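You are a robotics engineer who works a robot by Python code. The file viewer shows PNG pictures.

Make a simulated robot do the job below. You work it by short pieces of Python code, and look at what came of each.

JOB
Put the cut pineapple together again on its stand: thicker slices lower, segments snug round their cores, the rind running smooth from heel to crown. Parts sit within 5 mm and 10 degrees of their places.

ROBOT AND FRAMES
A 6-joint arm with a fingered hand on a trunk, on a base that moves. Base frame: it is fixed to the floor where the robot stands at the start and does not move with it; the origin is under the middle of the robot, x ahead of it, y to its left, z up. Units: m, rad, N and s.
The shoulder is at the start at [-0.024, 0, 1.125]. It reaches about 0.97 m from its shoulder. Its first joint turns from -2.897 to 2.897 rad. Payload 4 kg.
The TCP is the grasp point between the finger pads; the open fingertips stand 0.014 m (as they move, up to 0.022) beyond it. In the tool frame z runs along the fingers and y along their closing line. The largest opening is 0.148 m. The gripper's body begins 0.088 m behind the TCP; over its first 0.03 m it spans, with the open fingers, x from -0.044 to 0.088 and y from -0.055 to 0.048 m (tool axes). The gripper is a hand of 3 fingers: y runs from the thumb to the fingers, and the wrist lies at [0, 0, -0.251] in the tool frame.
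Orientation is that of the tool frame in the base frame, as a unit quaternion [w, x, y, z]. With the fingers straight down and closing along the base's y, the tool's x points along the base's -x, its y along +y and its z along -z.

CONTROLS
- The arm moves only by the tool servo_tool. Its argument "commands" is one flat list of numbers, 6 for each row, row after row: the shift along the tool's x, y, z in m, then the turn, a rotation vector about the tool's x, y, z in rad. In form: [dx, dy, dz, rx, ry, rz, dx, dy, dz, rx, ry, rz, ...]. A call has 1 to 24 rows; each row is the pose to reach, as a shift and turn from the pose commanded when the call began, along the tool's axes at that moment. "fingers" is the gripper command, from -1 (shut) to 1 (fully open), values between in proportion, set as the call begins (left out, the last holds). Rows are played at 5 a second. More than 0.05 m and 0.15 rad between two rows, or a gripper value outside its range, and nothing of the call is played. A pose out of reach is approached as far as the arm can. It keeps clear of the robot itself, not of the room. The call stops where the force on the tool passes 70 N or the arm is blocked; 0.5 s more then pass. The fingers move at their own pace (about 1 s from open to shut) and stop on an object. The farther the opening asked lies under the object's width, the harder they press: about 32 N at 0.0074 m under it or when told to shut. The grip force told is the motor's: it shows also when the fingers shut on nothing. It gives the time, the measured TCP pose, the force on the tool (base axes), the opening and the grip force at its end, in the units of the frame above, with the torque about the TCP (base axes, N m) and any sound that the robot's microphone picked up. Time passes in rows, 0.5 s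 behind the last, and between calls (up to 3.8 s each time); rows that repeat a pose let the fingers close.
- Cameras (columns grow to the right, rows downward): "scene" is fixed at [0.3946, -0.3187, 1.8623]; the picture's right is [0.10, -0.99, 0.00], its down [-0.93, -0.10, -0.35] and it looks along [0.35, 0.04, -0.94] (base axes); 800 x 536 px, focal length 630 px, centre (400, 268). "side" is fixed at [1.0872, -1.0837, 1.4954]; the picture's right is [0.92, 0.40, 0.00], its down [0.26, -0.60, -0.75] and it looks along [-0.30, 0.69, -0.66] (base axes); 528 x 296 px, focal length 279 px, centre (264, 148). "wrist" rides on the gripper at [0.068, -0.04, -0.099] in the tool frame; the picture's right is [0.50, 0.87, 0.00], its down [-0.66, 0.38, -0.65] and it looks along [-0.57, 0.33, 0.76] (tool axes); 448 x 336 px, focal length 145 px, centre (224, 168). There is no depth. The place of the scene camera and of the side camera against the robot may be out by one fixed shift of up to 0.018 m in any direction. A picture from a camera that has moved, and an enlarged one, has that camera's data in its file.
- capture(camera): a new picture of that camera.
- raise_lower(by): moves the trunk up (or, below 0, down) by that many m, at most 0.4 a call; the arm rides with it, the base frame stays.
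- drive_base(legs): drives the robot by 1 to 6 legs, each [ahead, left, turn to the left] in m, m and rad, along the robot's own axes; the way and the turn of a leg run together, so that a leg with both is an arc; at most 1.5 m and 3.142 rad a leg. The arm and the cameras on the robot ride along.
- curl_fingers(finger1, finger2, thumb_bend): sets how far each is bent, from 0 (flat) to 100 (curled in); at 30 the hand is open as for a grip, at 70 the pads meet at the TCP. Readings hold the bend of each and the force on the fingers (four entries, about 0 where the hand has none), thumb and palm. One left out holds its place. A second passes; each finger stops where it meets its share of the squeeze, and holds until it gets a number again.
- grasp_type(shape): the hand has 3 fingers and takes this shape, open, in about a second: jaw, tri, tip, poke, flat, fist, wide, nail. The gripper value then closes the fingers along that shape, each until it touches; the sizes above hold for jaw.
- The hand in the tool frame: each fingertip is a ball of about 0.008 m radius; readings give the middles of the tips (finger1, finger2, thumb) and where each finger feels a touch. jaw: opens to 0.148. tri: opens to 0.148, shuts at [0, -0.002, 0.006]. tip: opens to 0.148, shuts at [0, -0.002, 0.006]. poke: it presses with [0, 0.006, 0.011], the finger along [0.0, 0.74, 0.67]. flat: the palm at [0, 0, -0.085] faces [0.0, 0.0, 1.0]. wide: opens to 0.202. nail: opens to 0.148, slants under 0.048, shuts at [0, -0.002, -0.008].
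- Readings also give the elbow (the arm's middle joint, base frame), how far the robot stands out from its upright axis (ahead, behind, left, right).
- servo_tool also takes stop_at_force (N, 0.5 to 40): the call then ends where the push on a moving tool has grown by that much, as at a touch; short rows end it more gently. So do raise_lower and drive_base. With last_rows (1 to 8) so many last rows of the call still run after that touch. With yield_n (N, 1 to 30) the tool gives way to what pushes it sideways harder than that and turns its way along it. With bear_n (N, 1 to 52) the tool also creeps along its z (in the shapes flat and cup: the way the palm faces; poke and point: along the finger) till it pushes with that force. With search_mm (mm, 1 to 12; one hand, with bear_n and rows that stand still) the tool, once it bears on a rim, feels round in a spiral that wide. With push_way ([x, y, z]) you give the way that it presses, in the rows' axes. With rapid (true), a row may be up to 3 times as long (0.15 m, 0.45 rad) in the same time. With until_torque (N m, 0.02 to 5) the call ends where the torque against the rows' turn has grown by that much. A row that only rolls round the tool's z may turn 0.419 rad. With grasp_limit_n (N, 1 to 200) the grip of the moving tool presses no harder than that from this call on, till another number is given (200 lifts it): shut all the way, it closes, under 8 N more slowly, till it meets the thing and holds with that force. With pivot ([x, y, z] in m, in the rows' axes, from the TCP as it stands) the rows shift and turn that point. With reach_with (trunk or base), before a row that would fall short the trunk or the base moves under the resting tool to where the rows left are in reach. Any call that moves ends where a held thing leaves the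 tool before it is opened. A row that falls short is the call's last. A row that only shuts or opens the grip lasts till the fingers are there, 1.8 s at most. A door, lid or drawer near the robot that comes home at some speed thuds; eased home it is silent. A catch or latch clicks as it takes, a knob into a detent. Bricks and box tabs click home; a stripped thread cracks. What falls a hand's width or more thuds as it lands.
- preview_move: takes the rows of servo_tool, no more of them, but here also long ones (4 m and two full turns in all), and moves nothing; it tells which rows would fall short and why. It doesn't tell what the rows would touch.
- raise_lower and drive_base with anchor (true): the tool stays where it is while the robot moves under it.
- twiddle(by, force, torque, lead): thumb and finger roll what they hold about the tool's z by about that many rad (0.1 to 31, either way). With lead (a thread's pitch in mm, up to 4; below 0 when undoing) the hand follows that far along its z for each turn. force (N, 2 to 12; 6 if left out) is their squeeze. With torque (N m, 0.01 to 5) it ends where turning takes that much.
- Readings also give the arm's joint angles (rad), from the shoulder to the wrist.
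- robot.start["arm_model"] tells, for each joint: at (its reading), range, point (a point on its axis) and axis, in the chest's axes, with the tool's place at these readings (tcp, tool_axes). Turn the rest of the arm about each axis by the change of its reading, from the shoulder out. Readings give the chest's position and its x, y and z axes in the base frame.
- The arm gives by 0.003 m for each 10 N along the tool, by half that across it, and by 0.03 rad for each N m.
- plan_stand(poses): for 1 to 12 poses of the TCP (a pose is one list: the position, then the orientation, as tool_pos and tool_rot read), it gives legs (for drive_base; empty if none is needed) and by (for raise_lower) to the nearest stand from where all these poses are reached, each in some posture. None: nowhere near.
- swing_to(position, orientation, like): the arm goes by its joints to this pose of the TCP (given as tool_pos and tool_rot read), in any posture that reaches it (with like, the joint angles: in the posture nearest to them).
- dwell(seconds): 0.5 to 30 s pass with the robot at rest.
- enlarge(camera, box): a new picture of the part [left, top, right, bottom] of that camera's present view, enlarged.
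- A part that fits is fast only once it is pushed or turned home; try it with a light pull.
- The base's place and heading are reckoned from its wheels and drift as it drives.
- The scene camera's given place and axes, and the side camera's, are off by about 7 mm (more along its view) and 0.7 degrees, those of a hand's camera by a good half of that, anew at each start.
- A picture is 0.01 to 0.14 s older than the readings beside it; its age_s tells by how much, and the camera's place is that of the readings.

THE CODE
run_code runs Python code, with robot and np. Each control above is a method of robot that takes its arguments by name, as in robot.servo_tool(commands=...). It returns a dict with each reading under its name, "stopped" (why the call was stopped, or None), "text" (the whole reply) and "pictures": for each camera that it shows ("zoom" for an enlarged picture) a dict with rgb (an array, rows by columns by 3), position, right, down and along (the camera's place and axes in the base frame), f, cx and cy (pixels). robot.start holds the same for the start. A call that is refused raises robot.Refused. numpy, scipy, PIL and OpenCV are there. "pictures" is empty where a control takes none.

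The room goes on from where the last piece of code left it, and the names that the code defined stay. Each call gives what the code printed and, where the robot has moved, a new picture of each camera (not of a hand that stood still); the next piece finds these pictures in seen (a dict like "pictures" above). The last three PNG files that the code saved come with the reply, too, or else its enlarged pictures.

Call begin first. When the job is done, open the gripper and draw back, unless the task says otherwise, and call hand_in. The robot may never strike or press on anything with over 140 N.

Request:
begin()

```text
The code runs in /workdir/runs/start0.
time_s: 0.0
tool_pos: [0.3017, -0.2375, 1.0533]
tool_rot: [0.0, 0.0, 1.0, -0.001]
wrist_force: [0.2, 0.2, 0.4]
ft_torque: [0.01, 0.02, 0.02]
width: 0.1479
gripper_force: 0.1
shape: jaw
bend: [30.0, 30.0, 30.0]
finger forces: [0.0, 0.1, 0.0, 0.0, 0.0, 0.1]
fingertips: [[0.0714, 0.0412, 0.006], [-0.0708, 0.0405, 0.0056], [0.0001, -0.0824, 0.0059]]
joint angles: [0.67, 0.082, 0.0, 2.044, 0.105, 0.915, -2.3]
elbow: [0.0784, -0.0428, 1.4844]
trunk travel left (down, up): [-0.275, 0.042]
robot x, y, heading: [0.0013, 0.001, 0.0]
stands out: [0.384, 0.278, 0.358, 0.329]
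chest position: [-0.0548, -0.0002, 1.1294]
chest axes: [[0.9912, 0.0, -0.1322], [0.0, 1.0, 0.0], [0.1322, 0.0, 0.9912]]
at 0 s; pictures: scene, wrist, side
```

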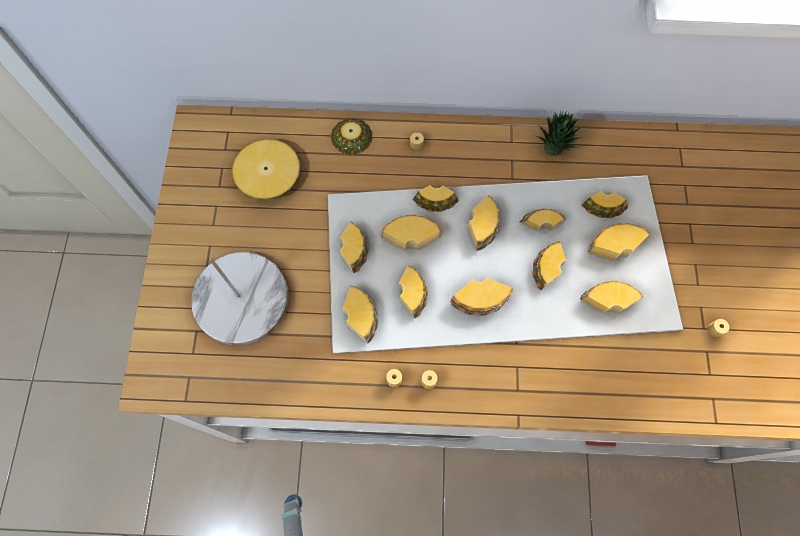

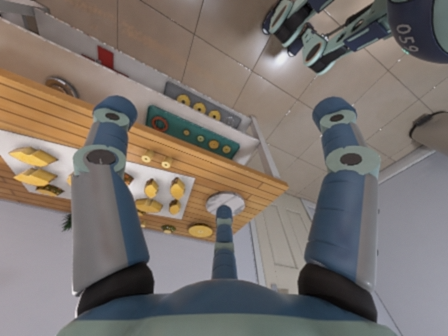

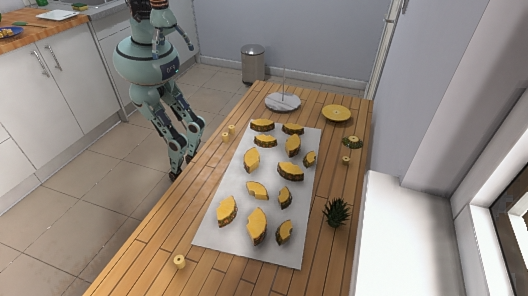

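```python
import json
print({k:v for k,v in robot.start.items() if k not in('pictures','text')})
for k,p in robot.start['pictures'].items():
    print(k,{a:b for a,b in p.items() if a!='rgb'})
from PIL import Image
def zoom(cam,box,name):
    r=robot.enlarge(camera=cam,box=box)
    p=r['pictures']['zoom']
    Image.fromarray(p['rgb']).save(name)
    return p
z1=zoom('scene',[170,100,450,288],'z1.png')
z2=zoom('scene',[320,160,520,360],'z2.png')
z3=zoom('scene',[490,160,690,360],'z3.png')
print({a:b for a,b in z1.items() if a!='rgb'},z1['rgb'].shape,z2['rgb'].shape)
```

```text
{'stopped': None, 'time_s': 0.0, 'tool_pos': [0.3017, -0.2375, 1.0533], 'tool_rot': [0.0, 0.0, 1.0, -0.001], 'wrist_force': [0.2, 0.2, 0.4], 'ft_torque': [0.01, 0.02, 0.02], 'width': 0.1479, 'gripper_force': 0.1, 'shape': 'jaw', 'bend': [30.0, 30.0, 30.0], 'finger forces': [0.0, 0.1, 0.0, 0.0, 0.0, 0.1], 'fingertips': [[0.0714, 0.0412, 0.006], [-0.0708, 0.0405, 0.0056], [0.0001, -0.0824, 0.0059]], 'joint angles': [0.67, 0.082, 0.0, 2.044, 0.105, 0.915, -2.3], 'elbow': [0.0784, -0.0428, 1.4844], 'trunk travel left (down, up)': [-0.275, 0.042], 'robot x, y, heading': [0.0013, 0.001, 0.0], 'stands out': [0.384, 0.278, 0.358, 0.329], 'chest position': [-0.0548, -0.0002, 1.1294], 'chest axes': [[0.9912, 0.0, -0.1322], [0.0, 1.0, 0.0], [0.1322, 0.0, 0.9912]], 'arm_model': {'at': [0.6709, 0.08255, 0.0, 2.04343, 0.10402, 0.91403, -2.30122], 'range': [[-2.86234, 2.86234], [-1.46608, 2.05949], [0.0, 0.0], [0.03491, 2.56563], [-2.86234, 2.86234], [-2.00713, 2.00713], [-3.00197, 3.00197]], 'point': [[0.03, 0.0, -0.1675], [0.03, 0.0, 0.0], [0.0373, -0.0058, 0.1119], [0.0839, -0.0427, 0.37], [0.1732, -0.1136, 0.344], [0.3296, -0.2378, 0.2202], [0.3389, -0.2378, 0.1508]], 'axis': [[0.0, 0.0, -1.0], [0.6217, 0.7833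, 0.0], [0.0, 0.0, 0.0], [0.6217, 0.7833, 0.0], [0.6656, -0.5283, -0.5271], [0.6612, 0.745, 0.0883], [0.1324, 0.0, -0.9912]], 'slides': [False, False, False, False, False, False, False], 'tcp': [0.3628, -0.2378, -0.0283], 'tool_axes': [[-0.9912, -0.0001, -0.1324], [-0.0001, 1.0, -0.0001], [0.1324, 0.0, -0.9912]]}}
scene {'position': array([ 0.3946, -0.3187,  1.8623]), 'right': array([ 0.1043, -0.9945,  0.    ]), 'down': array([-0.931 , -0.0976, -0.3516]), 'along': array([ 0.3497,  0.0367, -0.9361]), 'f': 630.0, 'cx': 400.0, 'cy': 268.0, 'age_s': 0.041}
wrist {'position': array([ 0.233 , -0.277 ,  1.1533]), 'right': array([-0.4997,  0.8662, -0.002 ]), 'down': array([0.6542, 0.3789, 0.6545]), 'along': array([ 0.5677,  0.3257, -0.756 ]), 'f': 144.9, 'cx': 224.0, 'cy': 168.0, 'age_s': 0.051}
side {'position': array([ 1.0872, -1.0837,  1.4954]), 'right': array([0.9169, 0.399 , 0.    ]), 'down': array([ 0.2618, -0.6016, -0.7547]), 'along': array([-0.3012,  0.692 , -0.656 ]), 'f': 279.4, 'cx': 264.0, 'cy': 148.0, 'age_s': 0.041}
{'position': array([ 0.3946, -0.3187,  1.8623]), 'right': array([ 0.1043, -0.9945,  0.    ]), 'down': array([-0.931 , -0.0976, -0.3516]), 'along': array([ 0.3497,  0.0367, -0.9361]), 'f': 1796.2, 'cx': 656.6, 'cy': 479.0, 'age_s': 0.041} (536, 800, 3) (536, 800, 3)
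at 0 s; pictures: z1.png, z2.png, z3.png
```

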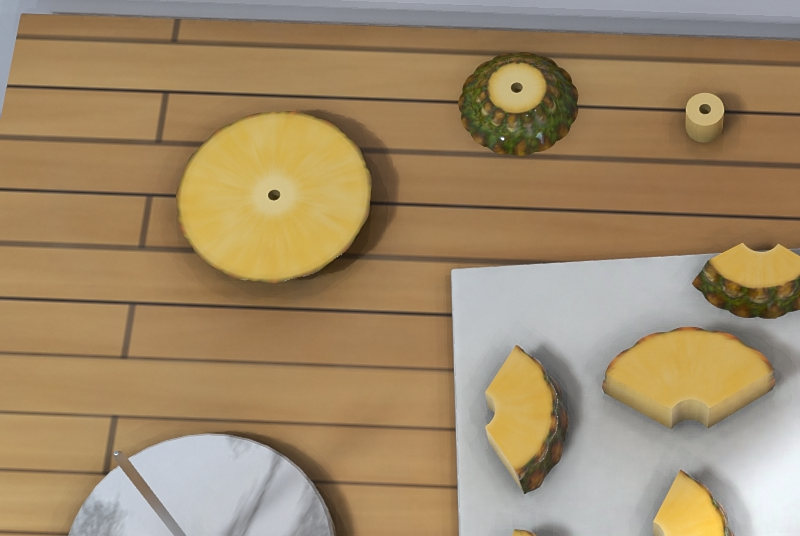

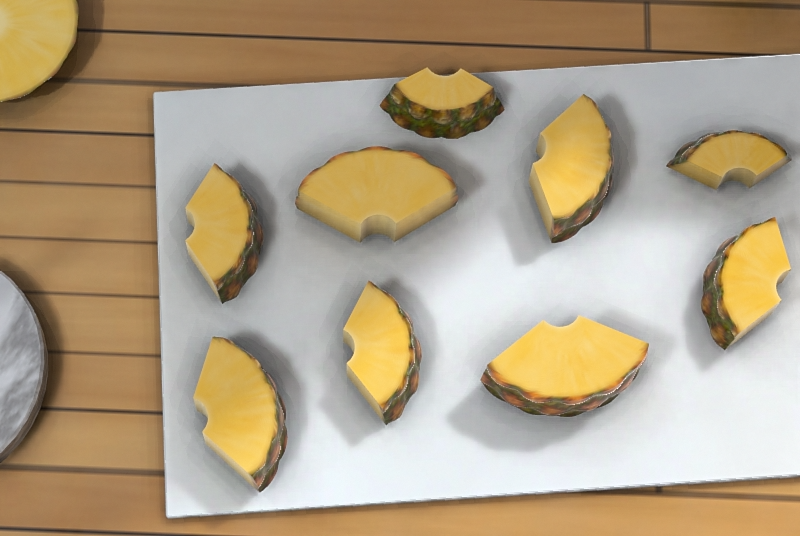

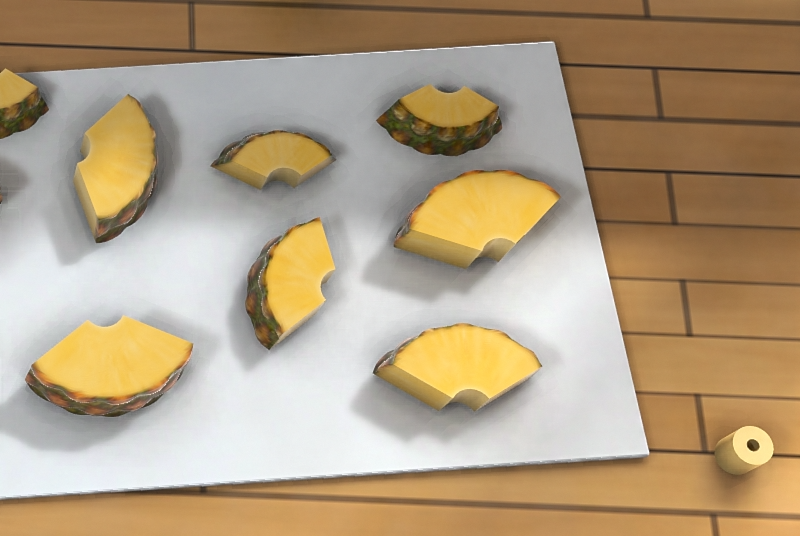

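```python
z4=zoom('side',[250,55,380,155],'z1.png')
z5=zoom('side',[210,110,370,200],'z2.png')
z6=zoom('side',[165,170,365,280],'z3.png')
```

```text
at 0 s; pictures: z1.png, z2.png, z3.png
```

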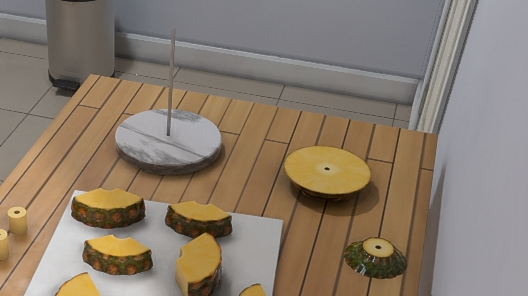

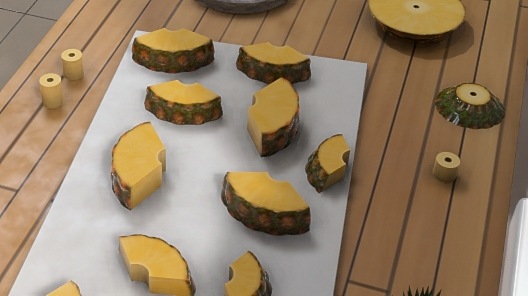

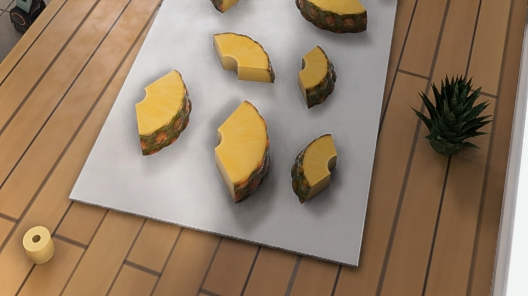

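```python
z7=zoom('scene',[170,245,320,350],'z4.png')
z8=zoom('scene',[500,95,630,180],'z5.png')
z9=zoom('scene',[350,340,480,425],'z6.png')
```

```text
at 0 s; pictures: z4.png, z5.png, z6.png
```

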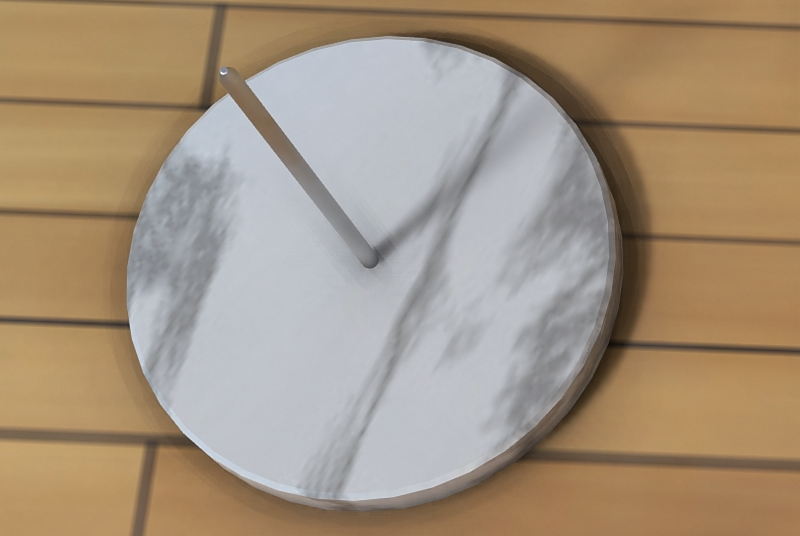

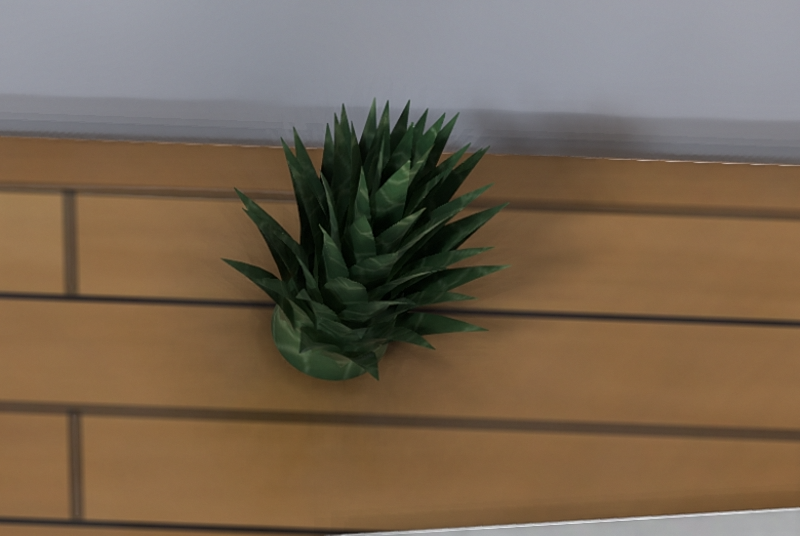

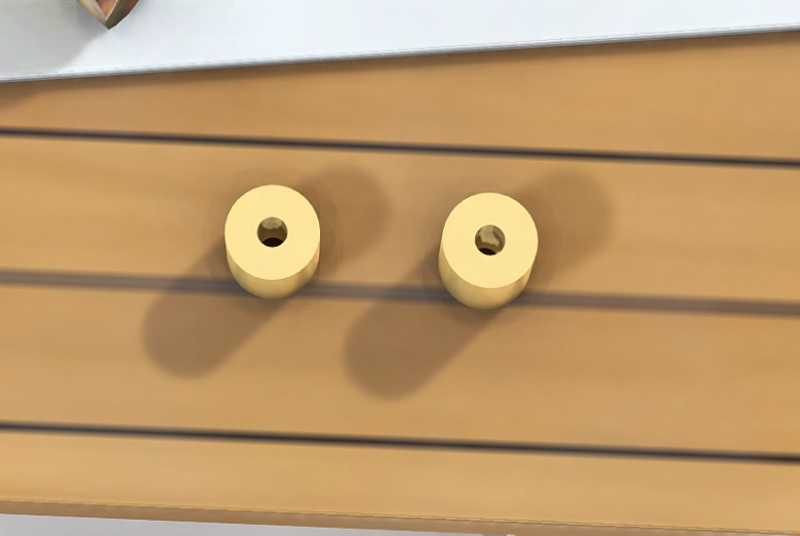

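```python
import time, cv2
def ray(p,u,v):
    d=np.array(p['along'])+np.array(p['right'])*(u-p['cx'])/p['f']+np.array(p['down'])*(v-p['cy'])/p['f']
    return np.array(p['position']),d/np.linalg.norm(d)
def tri(*obs):
    A=np.zeros((3,3));b=np.zeros(3);rs=[]
    for p,u,v in obs:
        o,d=ray(p,u,v);M=np.eye(3)-np.outer(d,d);A+=M;b+=M@o;rs.append((o,M))
    X=np.linalg.solve(A,b)
    return X,[round(float(np.linalg.norm(M@(X-o))),4) for o,M in rs]
def onz(p,u,v,z):
    o,d=ray(p,u,v);return o+d*(z-o[2])/d[2]
def proj(p,X):
    X=np.asarray(X)-np.array(p['position'])
    z=X@np.array(p['along'])
    return np.stack([p['cx']+p['f']*(X@np.array(p['right']))/z,p['cy']+p['f']*(X@np.array(p['down']))/z],-1)
np.set_printoptions(precision=4,suppress=True,linewidth=150)
print('spike base',tri((z7,370,260),(z4,169,134)))
print('spike tip',tri((z7,225,71),(z4,174,29)))
print('heel',tri((z1,274,195),(z4,327,169)))
print('top',tri((z1,516.5,87.5),(z4,378,246.5)))
print('coreA',tri((z1,705,109),(z5,448,158.5)))
print('coreB',tri((z9,272,232),(z5,72,55)))
print('coreC',tri((z9,490,240),(z5,50,79)))
print('coreD',tri((z3,753,445),(z6,36,238)))
print('board',tri((z3,648,455),(z6,70,198)),tri((z3,553,42),(z6,358,264)),tri((z2,155,93),(z5,367,63)),tri((z2,167,516),(z5,136,31)))
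print('tablecorner',tri((z1,20,15),(z4,437,134)))
```

```text
spike base (array([0.7109, 0.0023, 0.798 ]), [0.0013, 0.0013])
spike tip (array([0.7111, 0.0026, 0.975 ]), [0.0003, 0.0003])
heel (array([ 0.9662, -0.0008,  0.8018]), [0.0001, 0.0001])
top (array([ 1.0691, -0.1509,  0.797 ]), [0.0003, 0.0003])
coreA (array([ 1.0642, -0.2819,  0.7993]), [0.0003, 0.0003])
coreB (array([ 0.5945, -0.2876,  0.806 ]), [0.0006, 0.0006])
coreC (array([ 0.5974, -0.347 ,  0.8115]), [0.0005, 0.0005])
coreD (array([ 0.7415, -0.844 ,  0.8028]), [0.0001, 0.0001])
board (array([ 0.7354, -0.7855,  0.7797]), [0.0006, 0.0006]) (array([ 1.038 , -0.7326,  0.7824]), [0.0, 0.0]) (array([ 0.933 , -0.1246,  0.7826]), [0.0003, 0.0003]) (array([ 0.6298, -0.1764,  0.7808]), [0.0002, 0.0002])
tablecorner (array([1.1053, 0.2136, 0.7765]), [0.0, 0.0])
at 0 s; pictures: none, as the robot has not moved
```

```python
_=zoom('side',[60,0,330,190],'z1.png')
_=zoom('side',[120,0,230,70],'z2.png')
q=[0,0,1,0]
for name,P in dict(stand=[0.711,0.002,0.83],standhi=[0.711,0.002,1.03],heel=[0.966,0,0.80],top=[1.069,-0.151,0.79],coreA=[1.064,-0.282,0.79],crown=[1.07,-0.56,0.82],coreD=[0.74,-0.844,0.79],coreB=[0.595,-0.29,0.79]).items():
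    r=robot.plan_stand(poses=[P+q])
    print(name,r['text'])
r=robot.plan_stand(poses=[[0.711,0.002,0.83]+q,[0.711,0.002,1.03]+q,[0.966,0,0.80]+q,[1.069,-0.151,0.79]+q,[1.064,-0.282,0.79]+q,[0.595,-0.29,0.79]+q,[1.0,-0.65,0.79]+q]);print(r)
```

```text
stand legs: [[0.15, 0.0, 0.0]]
by: 0.0
standhi legs: [[0.225, 0.0, 0.0]]
by: 0.0
heel legs: [[0.675, 0.45, 0.0]]
by: 0.0
top legs: [[0.75, 0.45, 0.0], [0.0, 0.0, 0.524]]
by: 0.0
coreA legs: None
by: None
crown legs: None
by: None
coreD legs: [[0.225, -0.675, 0.0]]
by: 0.0
coreB legs: [[0.15, 0.0, 0.0]]
by: 0.0
{'stopped': None, 'text': 'legs: None\nby: None', 'legs': None, 'by': None, 'pictures': {}}
at 0 s; pictures: scene, wrist, side, z1.png, z2.png
```

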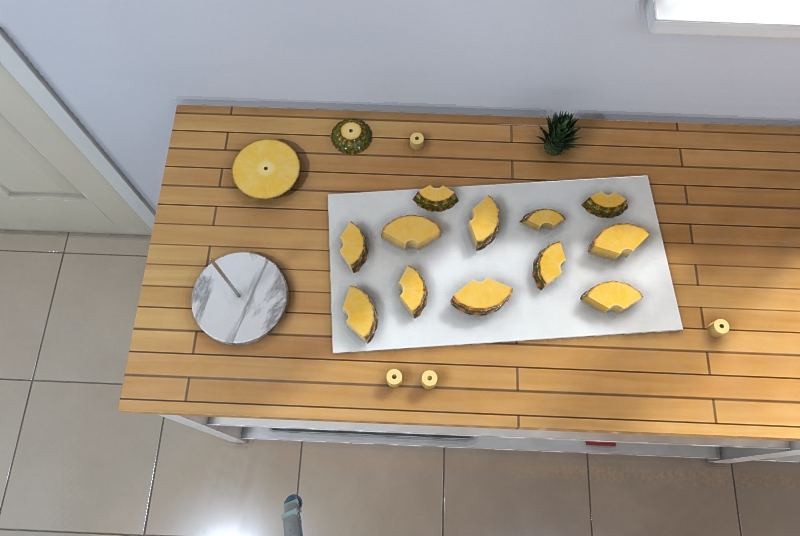

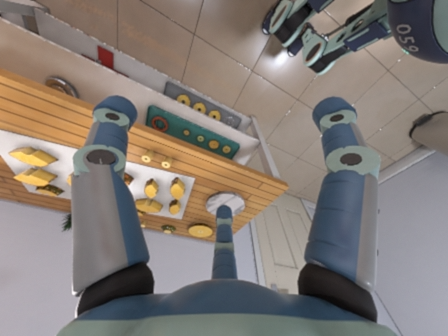

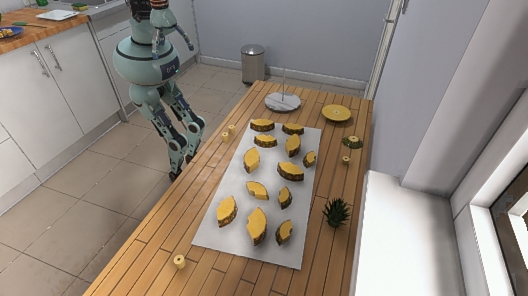

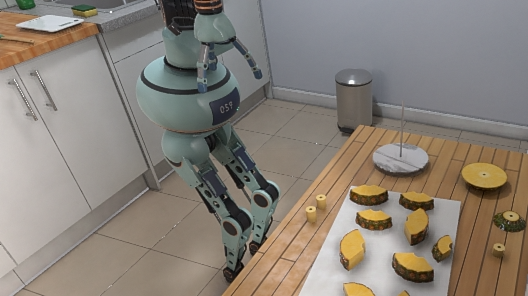

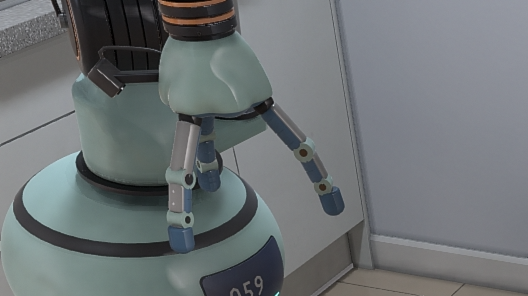

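```python
import pickle
S0=robot.start['pictures']['scene'];D0=robot.start['pictures']['side']
px={'a':(353,246),'b':(411,232),'c':(436,198),'d':(485,222),'e':(543,219),'f':(605,204),'g':(618,241),'h':(549,265),'i':(612,297),'j':(482,297),'k':(413,291),'l':(360,314),
 'heel':(266,168),'top':(351,136),'cA':(417,141),'cB':(394,378),'cC':(429,379),'cD':(718,327),'crown':(560,135),'stand':(240,297)}
def zat(cam,X,scale=6):
    P=S0 if cam=='scene' else D0
    W,H=(800,536) if cam=='scene' else (528,296)
    u,v=proj(P,X);w=W/scale/2;h=H/scale/2
    u=min(max(u,w),W-w);v=min(max(v,h),H-h)
    return robot.enlarge(camera=cam,box=[float(u-w),float(v-h),float(u+w),float(v+h)])['pictures']['zoom']
Z0={}
for k,(u,v) in px.items():
    X=onz(S0,u,v,0.797)
    Z0[k]=dict(X=X,scene=zat('scene',X),side=zat('side',X))
    print(k,X,Z0[k]['scene']['f'],Z0[k]['side']['f'])
pickle.dump(Z0,open('Z0.pkl','wb'))
def crop(p,X,w,h,s=1):
    u,v=proj(p,X);u0=int(round(u-w/2));v0=int(round(v-h/2))
    im=Image.fromarray(p['rgb']).crop((u0,v0,u0+w,v0+h)).resize((int(w*s),int(h*s)),Image.LANCZOS)
    q=dict(p);q['rgb']=np.array(im);q['f']=p['f']*s;q['cx']=(p['cx']-u0)*s;q['cy']=(p['cy']-v0)*s
    return q
def mosaic(ims,n,name):
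    h=max(i.shape[0] for i in ims);w=max(i.shape[1] for i in ims);m=(len(ims)+n-1)//n
    M=np.zeros((m*h,n*w,3),np.uint8)
    for i,a in enumerate(ims):M[i//n*h:i//n*h+a.shape[0],i%n*w:i%n*w+a.shape[1]]=a
    Image.fromarray(M).save(name)
segs='abcdefghijkl'
CS={k:crop(Z0[k]['scene'],Z0[k]['X'],460,460) for k in segs}
CD={k:crop(Z0[k]['side'],Z0[k]['X'],230,230,2) for k in segs}
for n,grp in enumerate(['abcd','efgh','ijkl']):
    mosaic([CS[k]['rgb'] for k in grp]+[CD[k]['rgb'] for k in grp],4,f'm{n}.png')
```

```text
a [ 0.8264 -0.1869  0.797 ] 3777.2 1674.2
b [ 0.8653 -0.2897  0.797 ] 3777.2 1676.4
c [ 0.9398 -0.3297  0.797 ] 3777.2 1676.4
d [ 0.8998 -0.4244  0.797 ] 3777.2 1676.4
e [ 0.9172 -0.5314  0.797 ] 3778.1 1674.2
f [ 0.9604 -0.6464  0.797 ] 3778.1 1676.4
g [ 0.887  -0.6694  0.797 ] 3778.1 1676.4
h [ 0.8265 -0.5445  0.797 ] 3778.1 1676.4
i [ 0.7771 -0.657   0.797 ] 3780.9 1676.4
j [ 0.753  -0.4275  0.797 ] 3777.2 1676.4
k [ 0.7514 -0.3045  0.797 ] 3777.2 1676.4
l [ 0.6993 -0.216   0.797 ] 3777.2 1676.4
heel [0.9698 0.0004 0.797 ] 3777.2 1676.4
top [ 1.0575 -0.1526  0.797 ] 3777.2 1676.4
cA [ 1.0597 -0.2823  0.797 ] 3777.2 1676.4
cB [ 0.5934 -0.2876  0.797 ] 3777.2 1676.4
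cC [ 0.5979 -0.3467  0.797 ] 3777.2 1674.2
cD [ 0.7411 -0.8403  0.797 ] 3780.9 1676.4
crown [ 1.1025 -0.5601  0.797 ] 3778.1 1674.2
stand [ 0.7082 -0.0001  0.797 ] 3777.2 1676.4
at 0 s; pictures: m0.png, m1.png, m2.png
```

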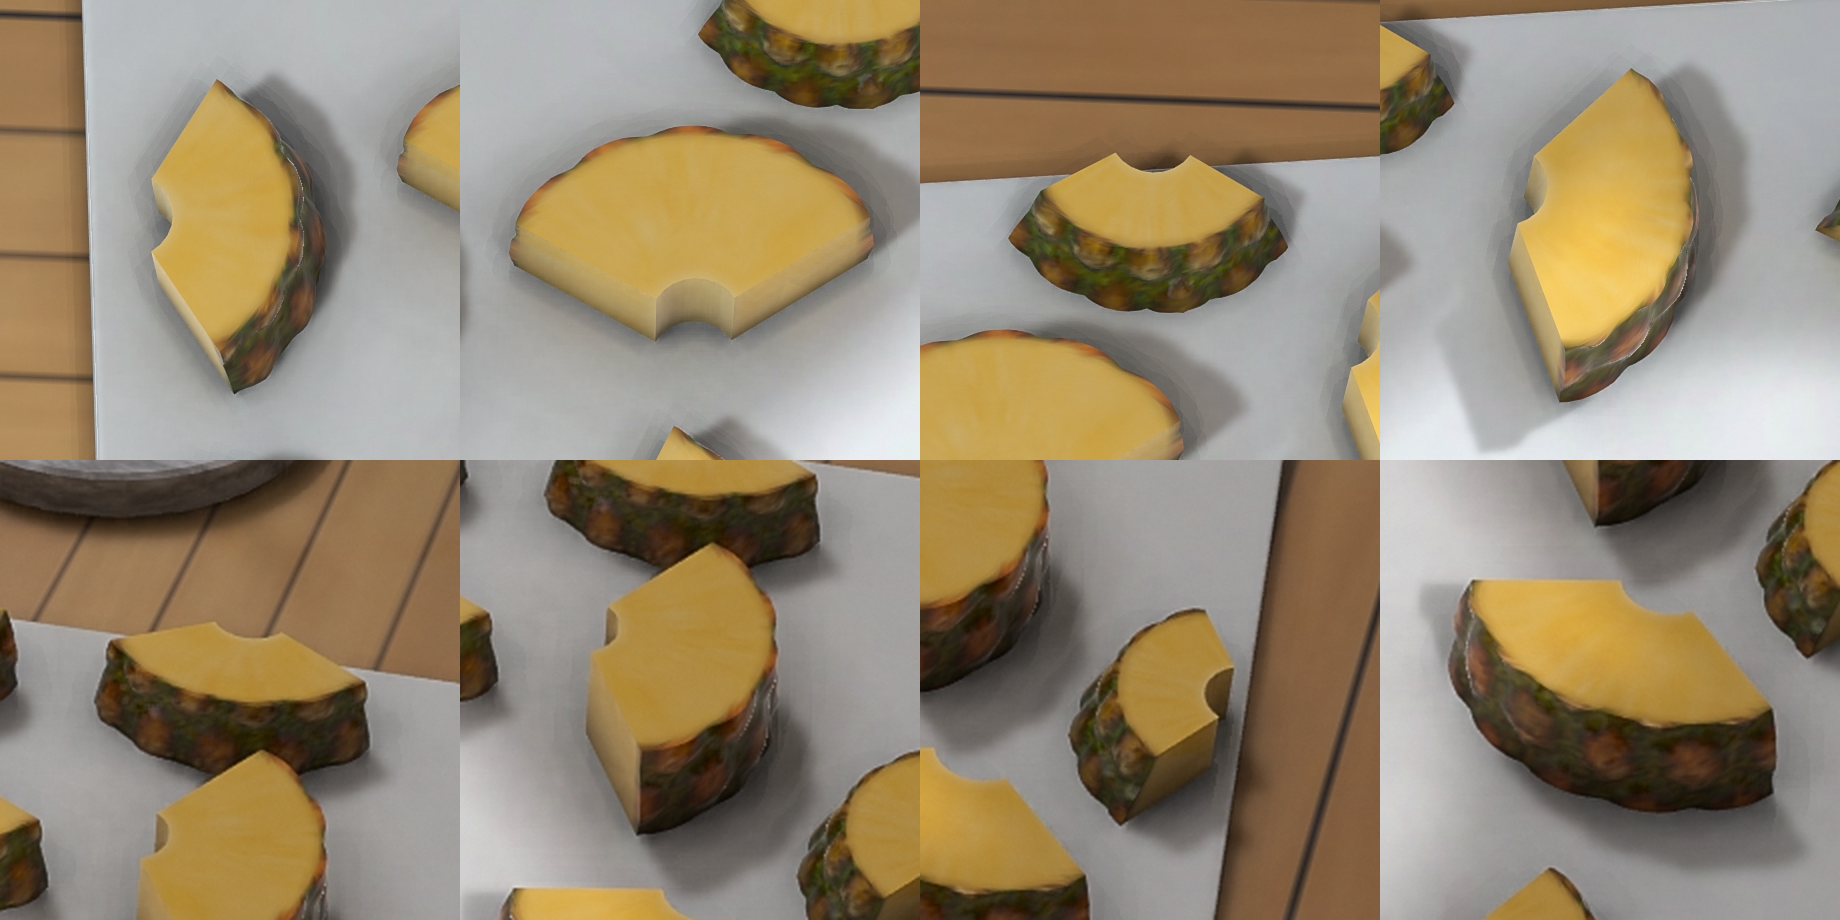

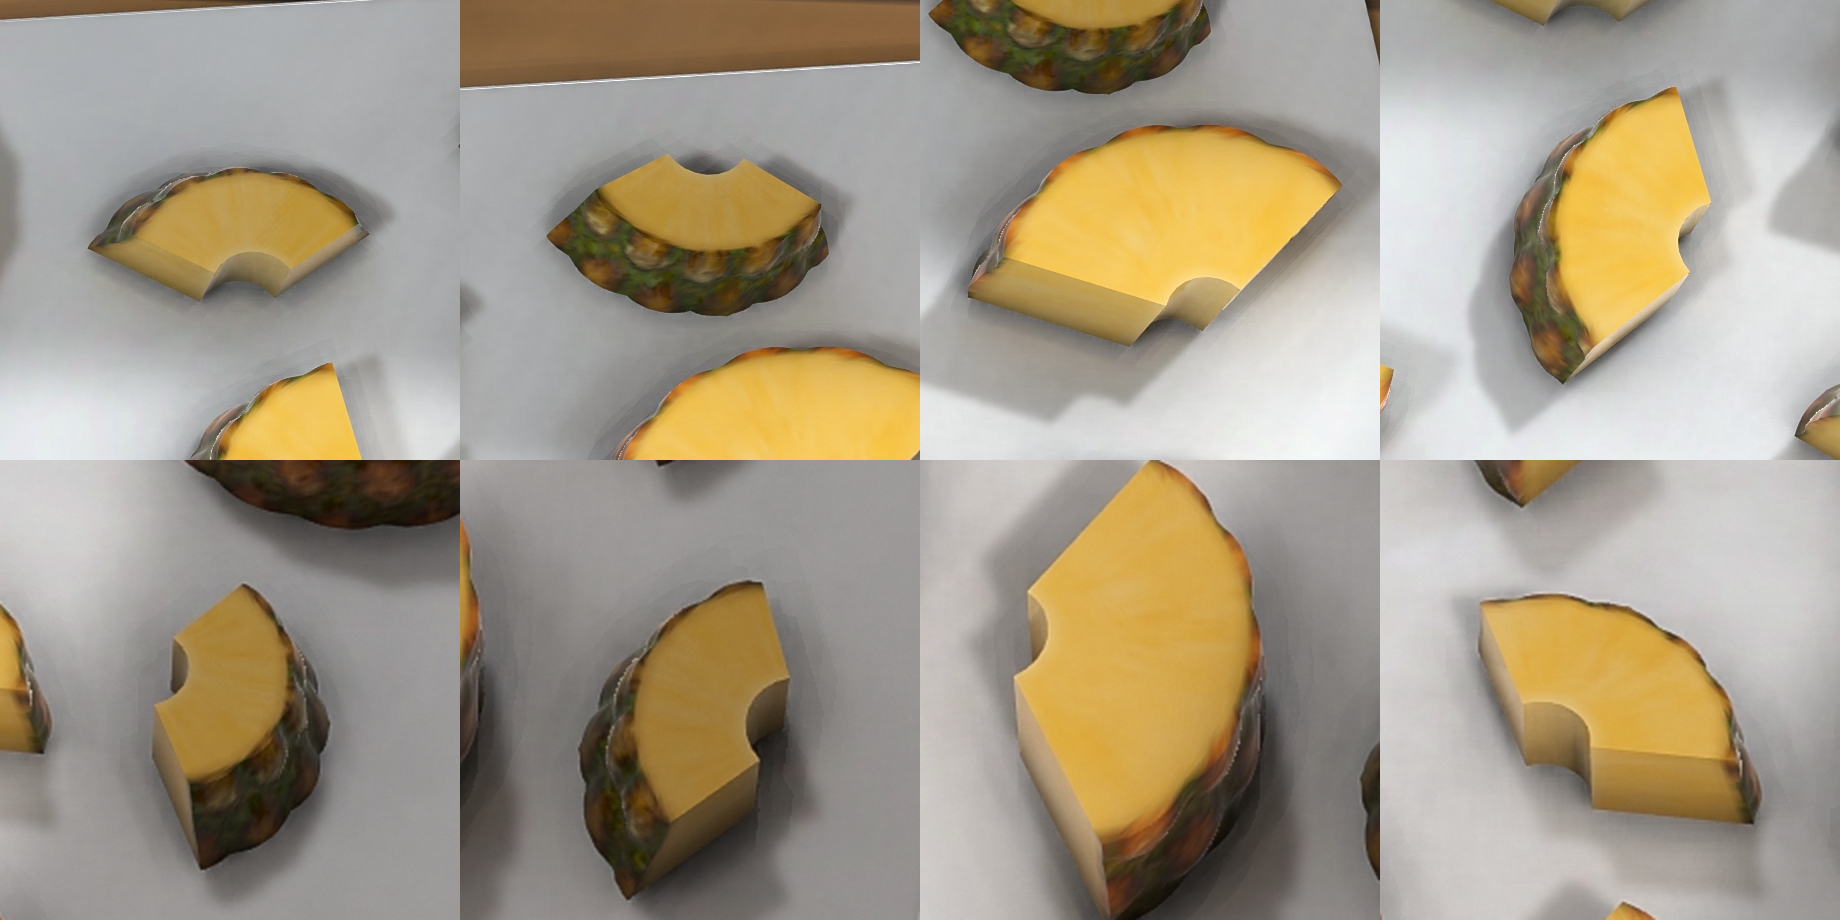

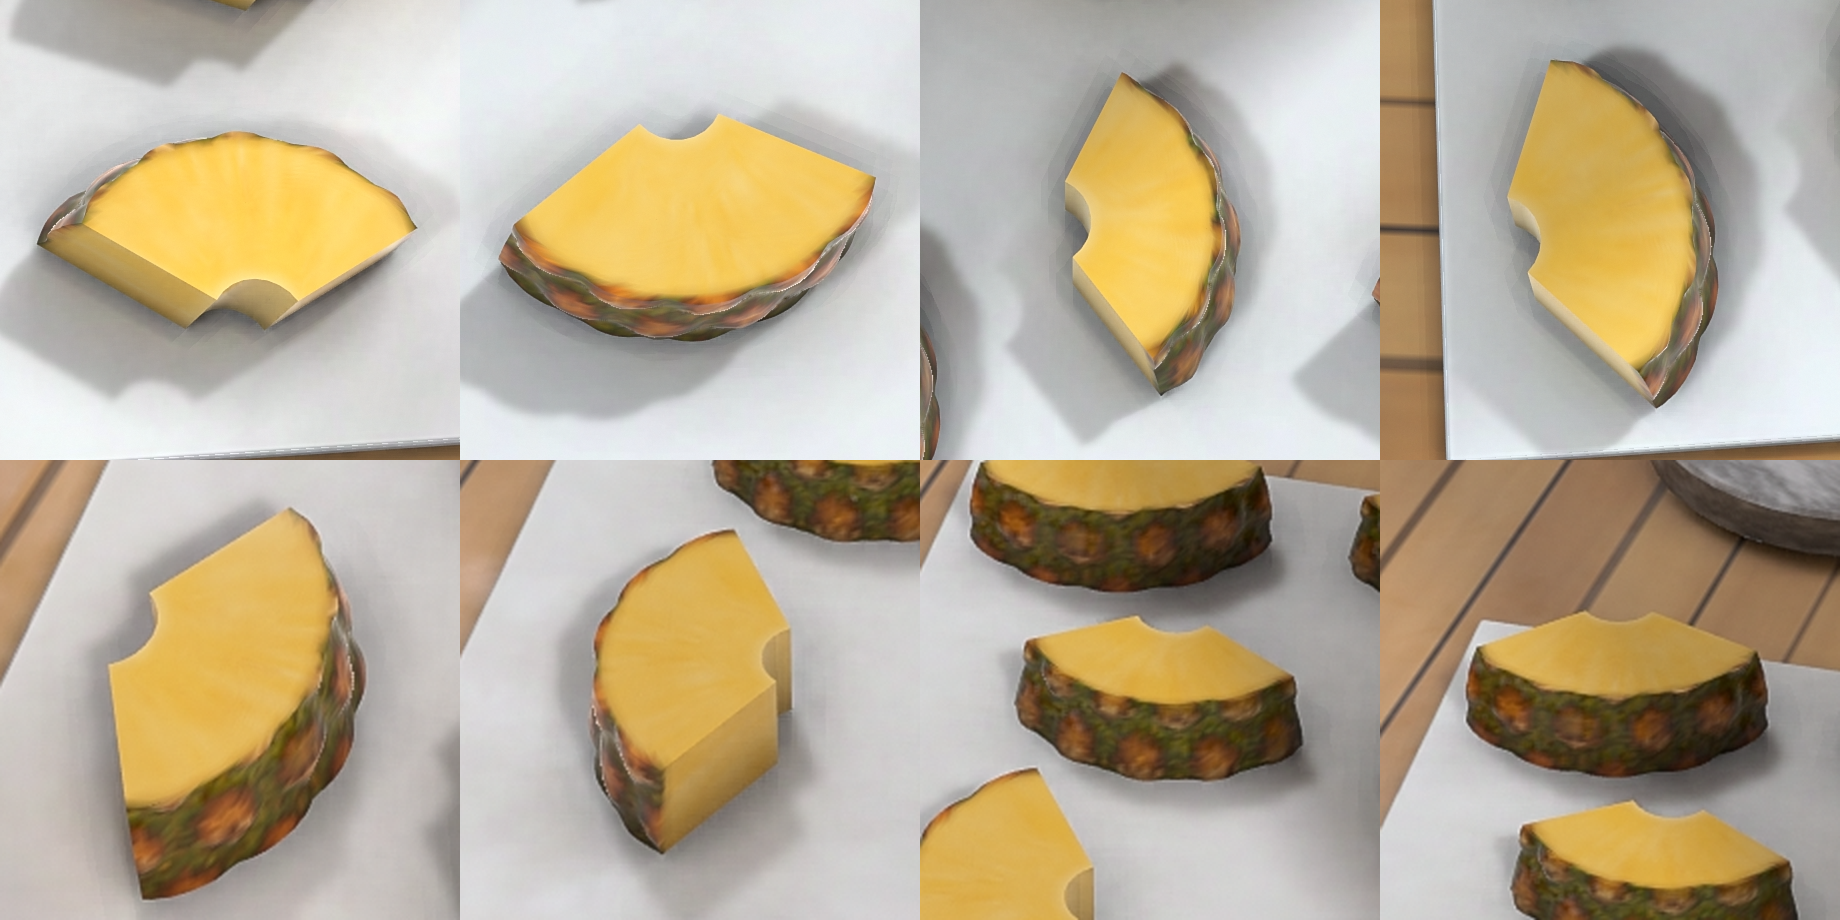

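```python
C={'a':([(217,80),(152,180),(152,254),(222,353)],[(367,682),(281,633),(215,622),(108,641)]),
'b':([(515,236),(656,303),(733,300),(869,222)],[(713,543),(611,610),(591,653),(639,750)]),
'c':([(1038,190),(1115,153),(1190,156),(1264,198)],[(1203,609),(1233,667),(1217,718),(1152,759)]),
'd':([(1631,68),(1533,156),(1517,228),(1563,350)],[(1773,711),(1694,613),(1620,581),(1470,580)]),
'e':([(130,232),(215,273),(290,268),(357,221)],[(245,584),(174,637),(155,706),(190,782)]),
'f':([(597,189),(667,154),(745,159),(821,204)],[(763,582),(789,678),(758,762),(668,823)]),
'g':([(1001,258),(1167,307),(1242,290),(1341,186)],[(1152,459),(1028,593),(1014,678),(1102,845)]),
'h':([(1675,87),(1711,203),(1689,271),(1586,349)],[(1735,762),(1591,749),(1523,704),(1481,604)]),
'i':([(80,224),(216,300),(297,301),(417,229)],[(290,507),(150,594),(109,665),(127,811)]),
'j':([(514,225),(639,124),(718,114),(875,178)],[(735,530),(790,629),(776,682),(665,767)]),
'k':([(1122,72),(1065,182),(1073,259),(1153,356)],[(1296,679),(1206,626),(1139,616),(1026,642)]),
'l':([(1551,60),(1507,198),(1530,273),(1647,384)],[(1759,651),(1654,613),(1587,611),(1477,646)])}
SEG={}
def segfit(P):
    P=np.array(P)[:,:2]
    d1=P[0]-P[1];d2=P[3]-P[2]
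    t=np.linalg.solve(np.array([d1,-d2]).T,P[2]-P[1]);A=P[1]+t[0]*d1
    d1/=np.linalg.norm(d1);d2/=np.linalg.norm(d2)
    b=d1+d2
    return A,np.degrees(np.arctan2(b[1],b[0])),np.degrees(np.arccos(d1@d2)),np.linalg.norm(P-A,axis=1)
for n,k in enumerate(segs):
    ox=n%4*460
    T=[tri((CS[k],s[0]-ox,s[1]),(CD[k],d[0]-ox,d[1]-460)) for s,d in zip(*C[k])]
    z=np.mean([t[0][2] for t in T])
    P=[onz(CS[k],s[0]-ox,s[1],z) for s in C[k][0]]
    A,az,ang,r=segfit(P)
    SEG[k]=dict(A=A,az=az,z=z,P=P)
    print(k,'z',np.array([t[0][2] for t in T]),round(z,4),'res',max(t[1][0] for t in T),'apex',A,'az %.1f ang %.1f'%(az,ang),r)
```

```text
a z [0.8074 0.8078 0.8076 0.8079] 0.8077 res 0.0005 apex [ 0.8225 -0.1567] az -81.5 ang 116.0 [0.0529 0.0146 0.0141 0.0528]
b z [0.8137 0.8136 0.8146 0.8153] 0.8143 res 0.0018 apex [ 0.8279 -0.2947] az 8.2 ang 121.0 [0.0612 0.0132 0.0134 0.0622]
c z [0.8035 0.8037 0.8034 0.8033] 0.8035 res 0.0007 apex [ 0.97   -0.3277] az -176.4 ang 118.9 [0.0413 0.0136 0.0138 0.041 ]
d z [0.8109 0.8108 0.8109 0.8113] 0.8109 res 0.0005 apex [ 0.9049 -0.3888] az -98.7 ang 116.8 [0.0581 0.0142 0.0152 0.0575]
e z [0.8033 0.804  0.8035 0.8043] 0.8038 res 0.0006 apex [ 0.8937 -0.5383] az 9.5 ang 115.3 [0.0422 0.0135 0.014  0.0412]
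f z [0.8042 0.8036 0.8038 0.8042] 0.8039 res 0.0005 apex [ 0.9906 -0.6492] az -178.0 ang 116.5 [0.0405 0.0142 0.0144 0.0413]
g z [0.8145 0.8155 0.8157 0.8154] 0.8153 res 0.0002 apex [ 0.8511 -0.6816] az 19.2 ang 117.0 [0.0643 0.0139 0.014  0.0623]
h z [0.8071 0.8071 0.8077 0.8054] 0.8068 res 0.0003 apex [ 0.8214 -0.5763] az 75.0 ang 115.8 [0.052  0.0136 0.014  0.0549]
i z [0.8113 0.8113 0.8116 0.8114] 0.8114 res 0.0002 apex [ 0.7442 -0.6603] az 5.0 ang 117.8 [0.0573 0.0136 0.0138 0.0574]
j z [0.8154 0.8155 0.8155 0.8163] 0.8157 res 0.0007 apex [ 0.7877 -0.4183] az -166.1 ang 116.5 [0.0627 0.0138 0.014  0.0631]
k z [0.8068 0.8076 0.8075 0.8076] 0.8074 res 0.0007 apex [ 0.7468 -0.2733] az -78.0 ang 115.8 [0.0531 0.0143 0.014  0.0517]
l z [0.8118 0.8112 0.8121 0.8123] 0.8118 res 0.0027 apex [ 0.6889 -0.1844] az -68.5 ang 118.4 [0.0566 0.0128 0.0148 0.0622]
at 0 s; pictures: none, as the robot has not moved
```

```python
ZT={1:0.8152,2:0.8113,3:0.8074,4:0.8037}
LAY={'b':1,'g':1,'j':1,'d':2,'i':2,'l':2,'a':3,'h':3,'k':3,'c':4,'e':4,'f':4}
def unwrap(p,A,z,th,rr):
    T,R=np.meshgrid(np.radians(th),rr)
    X=np.stack([A[0]+R*np.cos(T),A[1]+R*np.sin(T),np.full_like(R,z)],-1)
    uv=proj(p,X).astype(np.float32)
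    return cv2.remap(p['rgb'],uv[...,0]-.5,uv[...,1]-.5,cv2.INTER_CUBIC)
def ortho(p,A,z,half=0.08,res=0.00025,az=0):
    g=np.arange(-half,half,res);U,V=np.meshgrid(g,g)
    c,s=np.cos(np.radians(az)),np.sin(np.radians(az))
    x=-V;y=-U
    X=np.stack([A[0]+c*x-s*y,A[1]+s*x+c*y,np.full_like(U,z)],-1)
    uv=proj(p,X).astype(np.float32)
    return cv2.remap(p['rgb'],uv[...,0]-.5,uv[...,1]-.5,cv2.INTER_CUBIC)
heelX=onz(z1,274,195,0.8018)
rr=np.arange(0.07,0.012,-0.00025)
H=unwrap(Z0['heel']['scene'],heelX,0.8018,np.arange(0,360,0.2),rr)
rows=[H]
UW={}
for L in (1,2,3,4):
    r_=[]
    for k in segs:
        if LAY[k]==L:
            UW[k]=unwrap(Z0[k]['scene'],SEG[k]['A'],SEG[k]['z'],SEG[k]['az']+np.arange(-60,60,0.2),rr);r_.append(UW[k])
    rows.append(np.hstack(r_))
Image.fromarray(np.vstack(rows)).save('m0.png')
mosaic([Z0['heel']['scene']['rgb'],Z0['top']['scene']['rgb'],cv2.resize(Z0['heel']['side']['rgb'],None,fx=1.5,fy=1.5),cv2.resize(Z0['top']['side']['rgb'],None,fx=1.5,fy=1.5)],2,'m1.png')
```

```text
at 0 s; pictures: m0.png, m1.png
```

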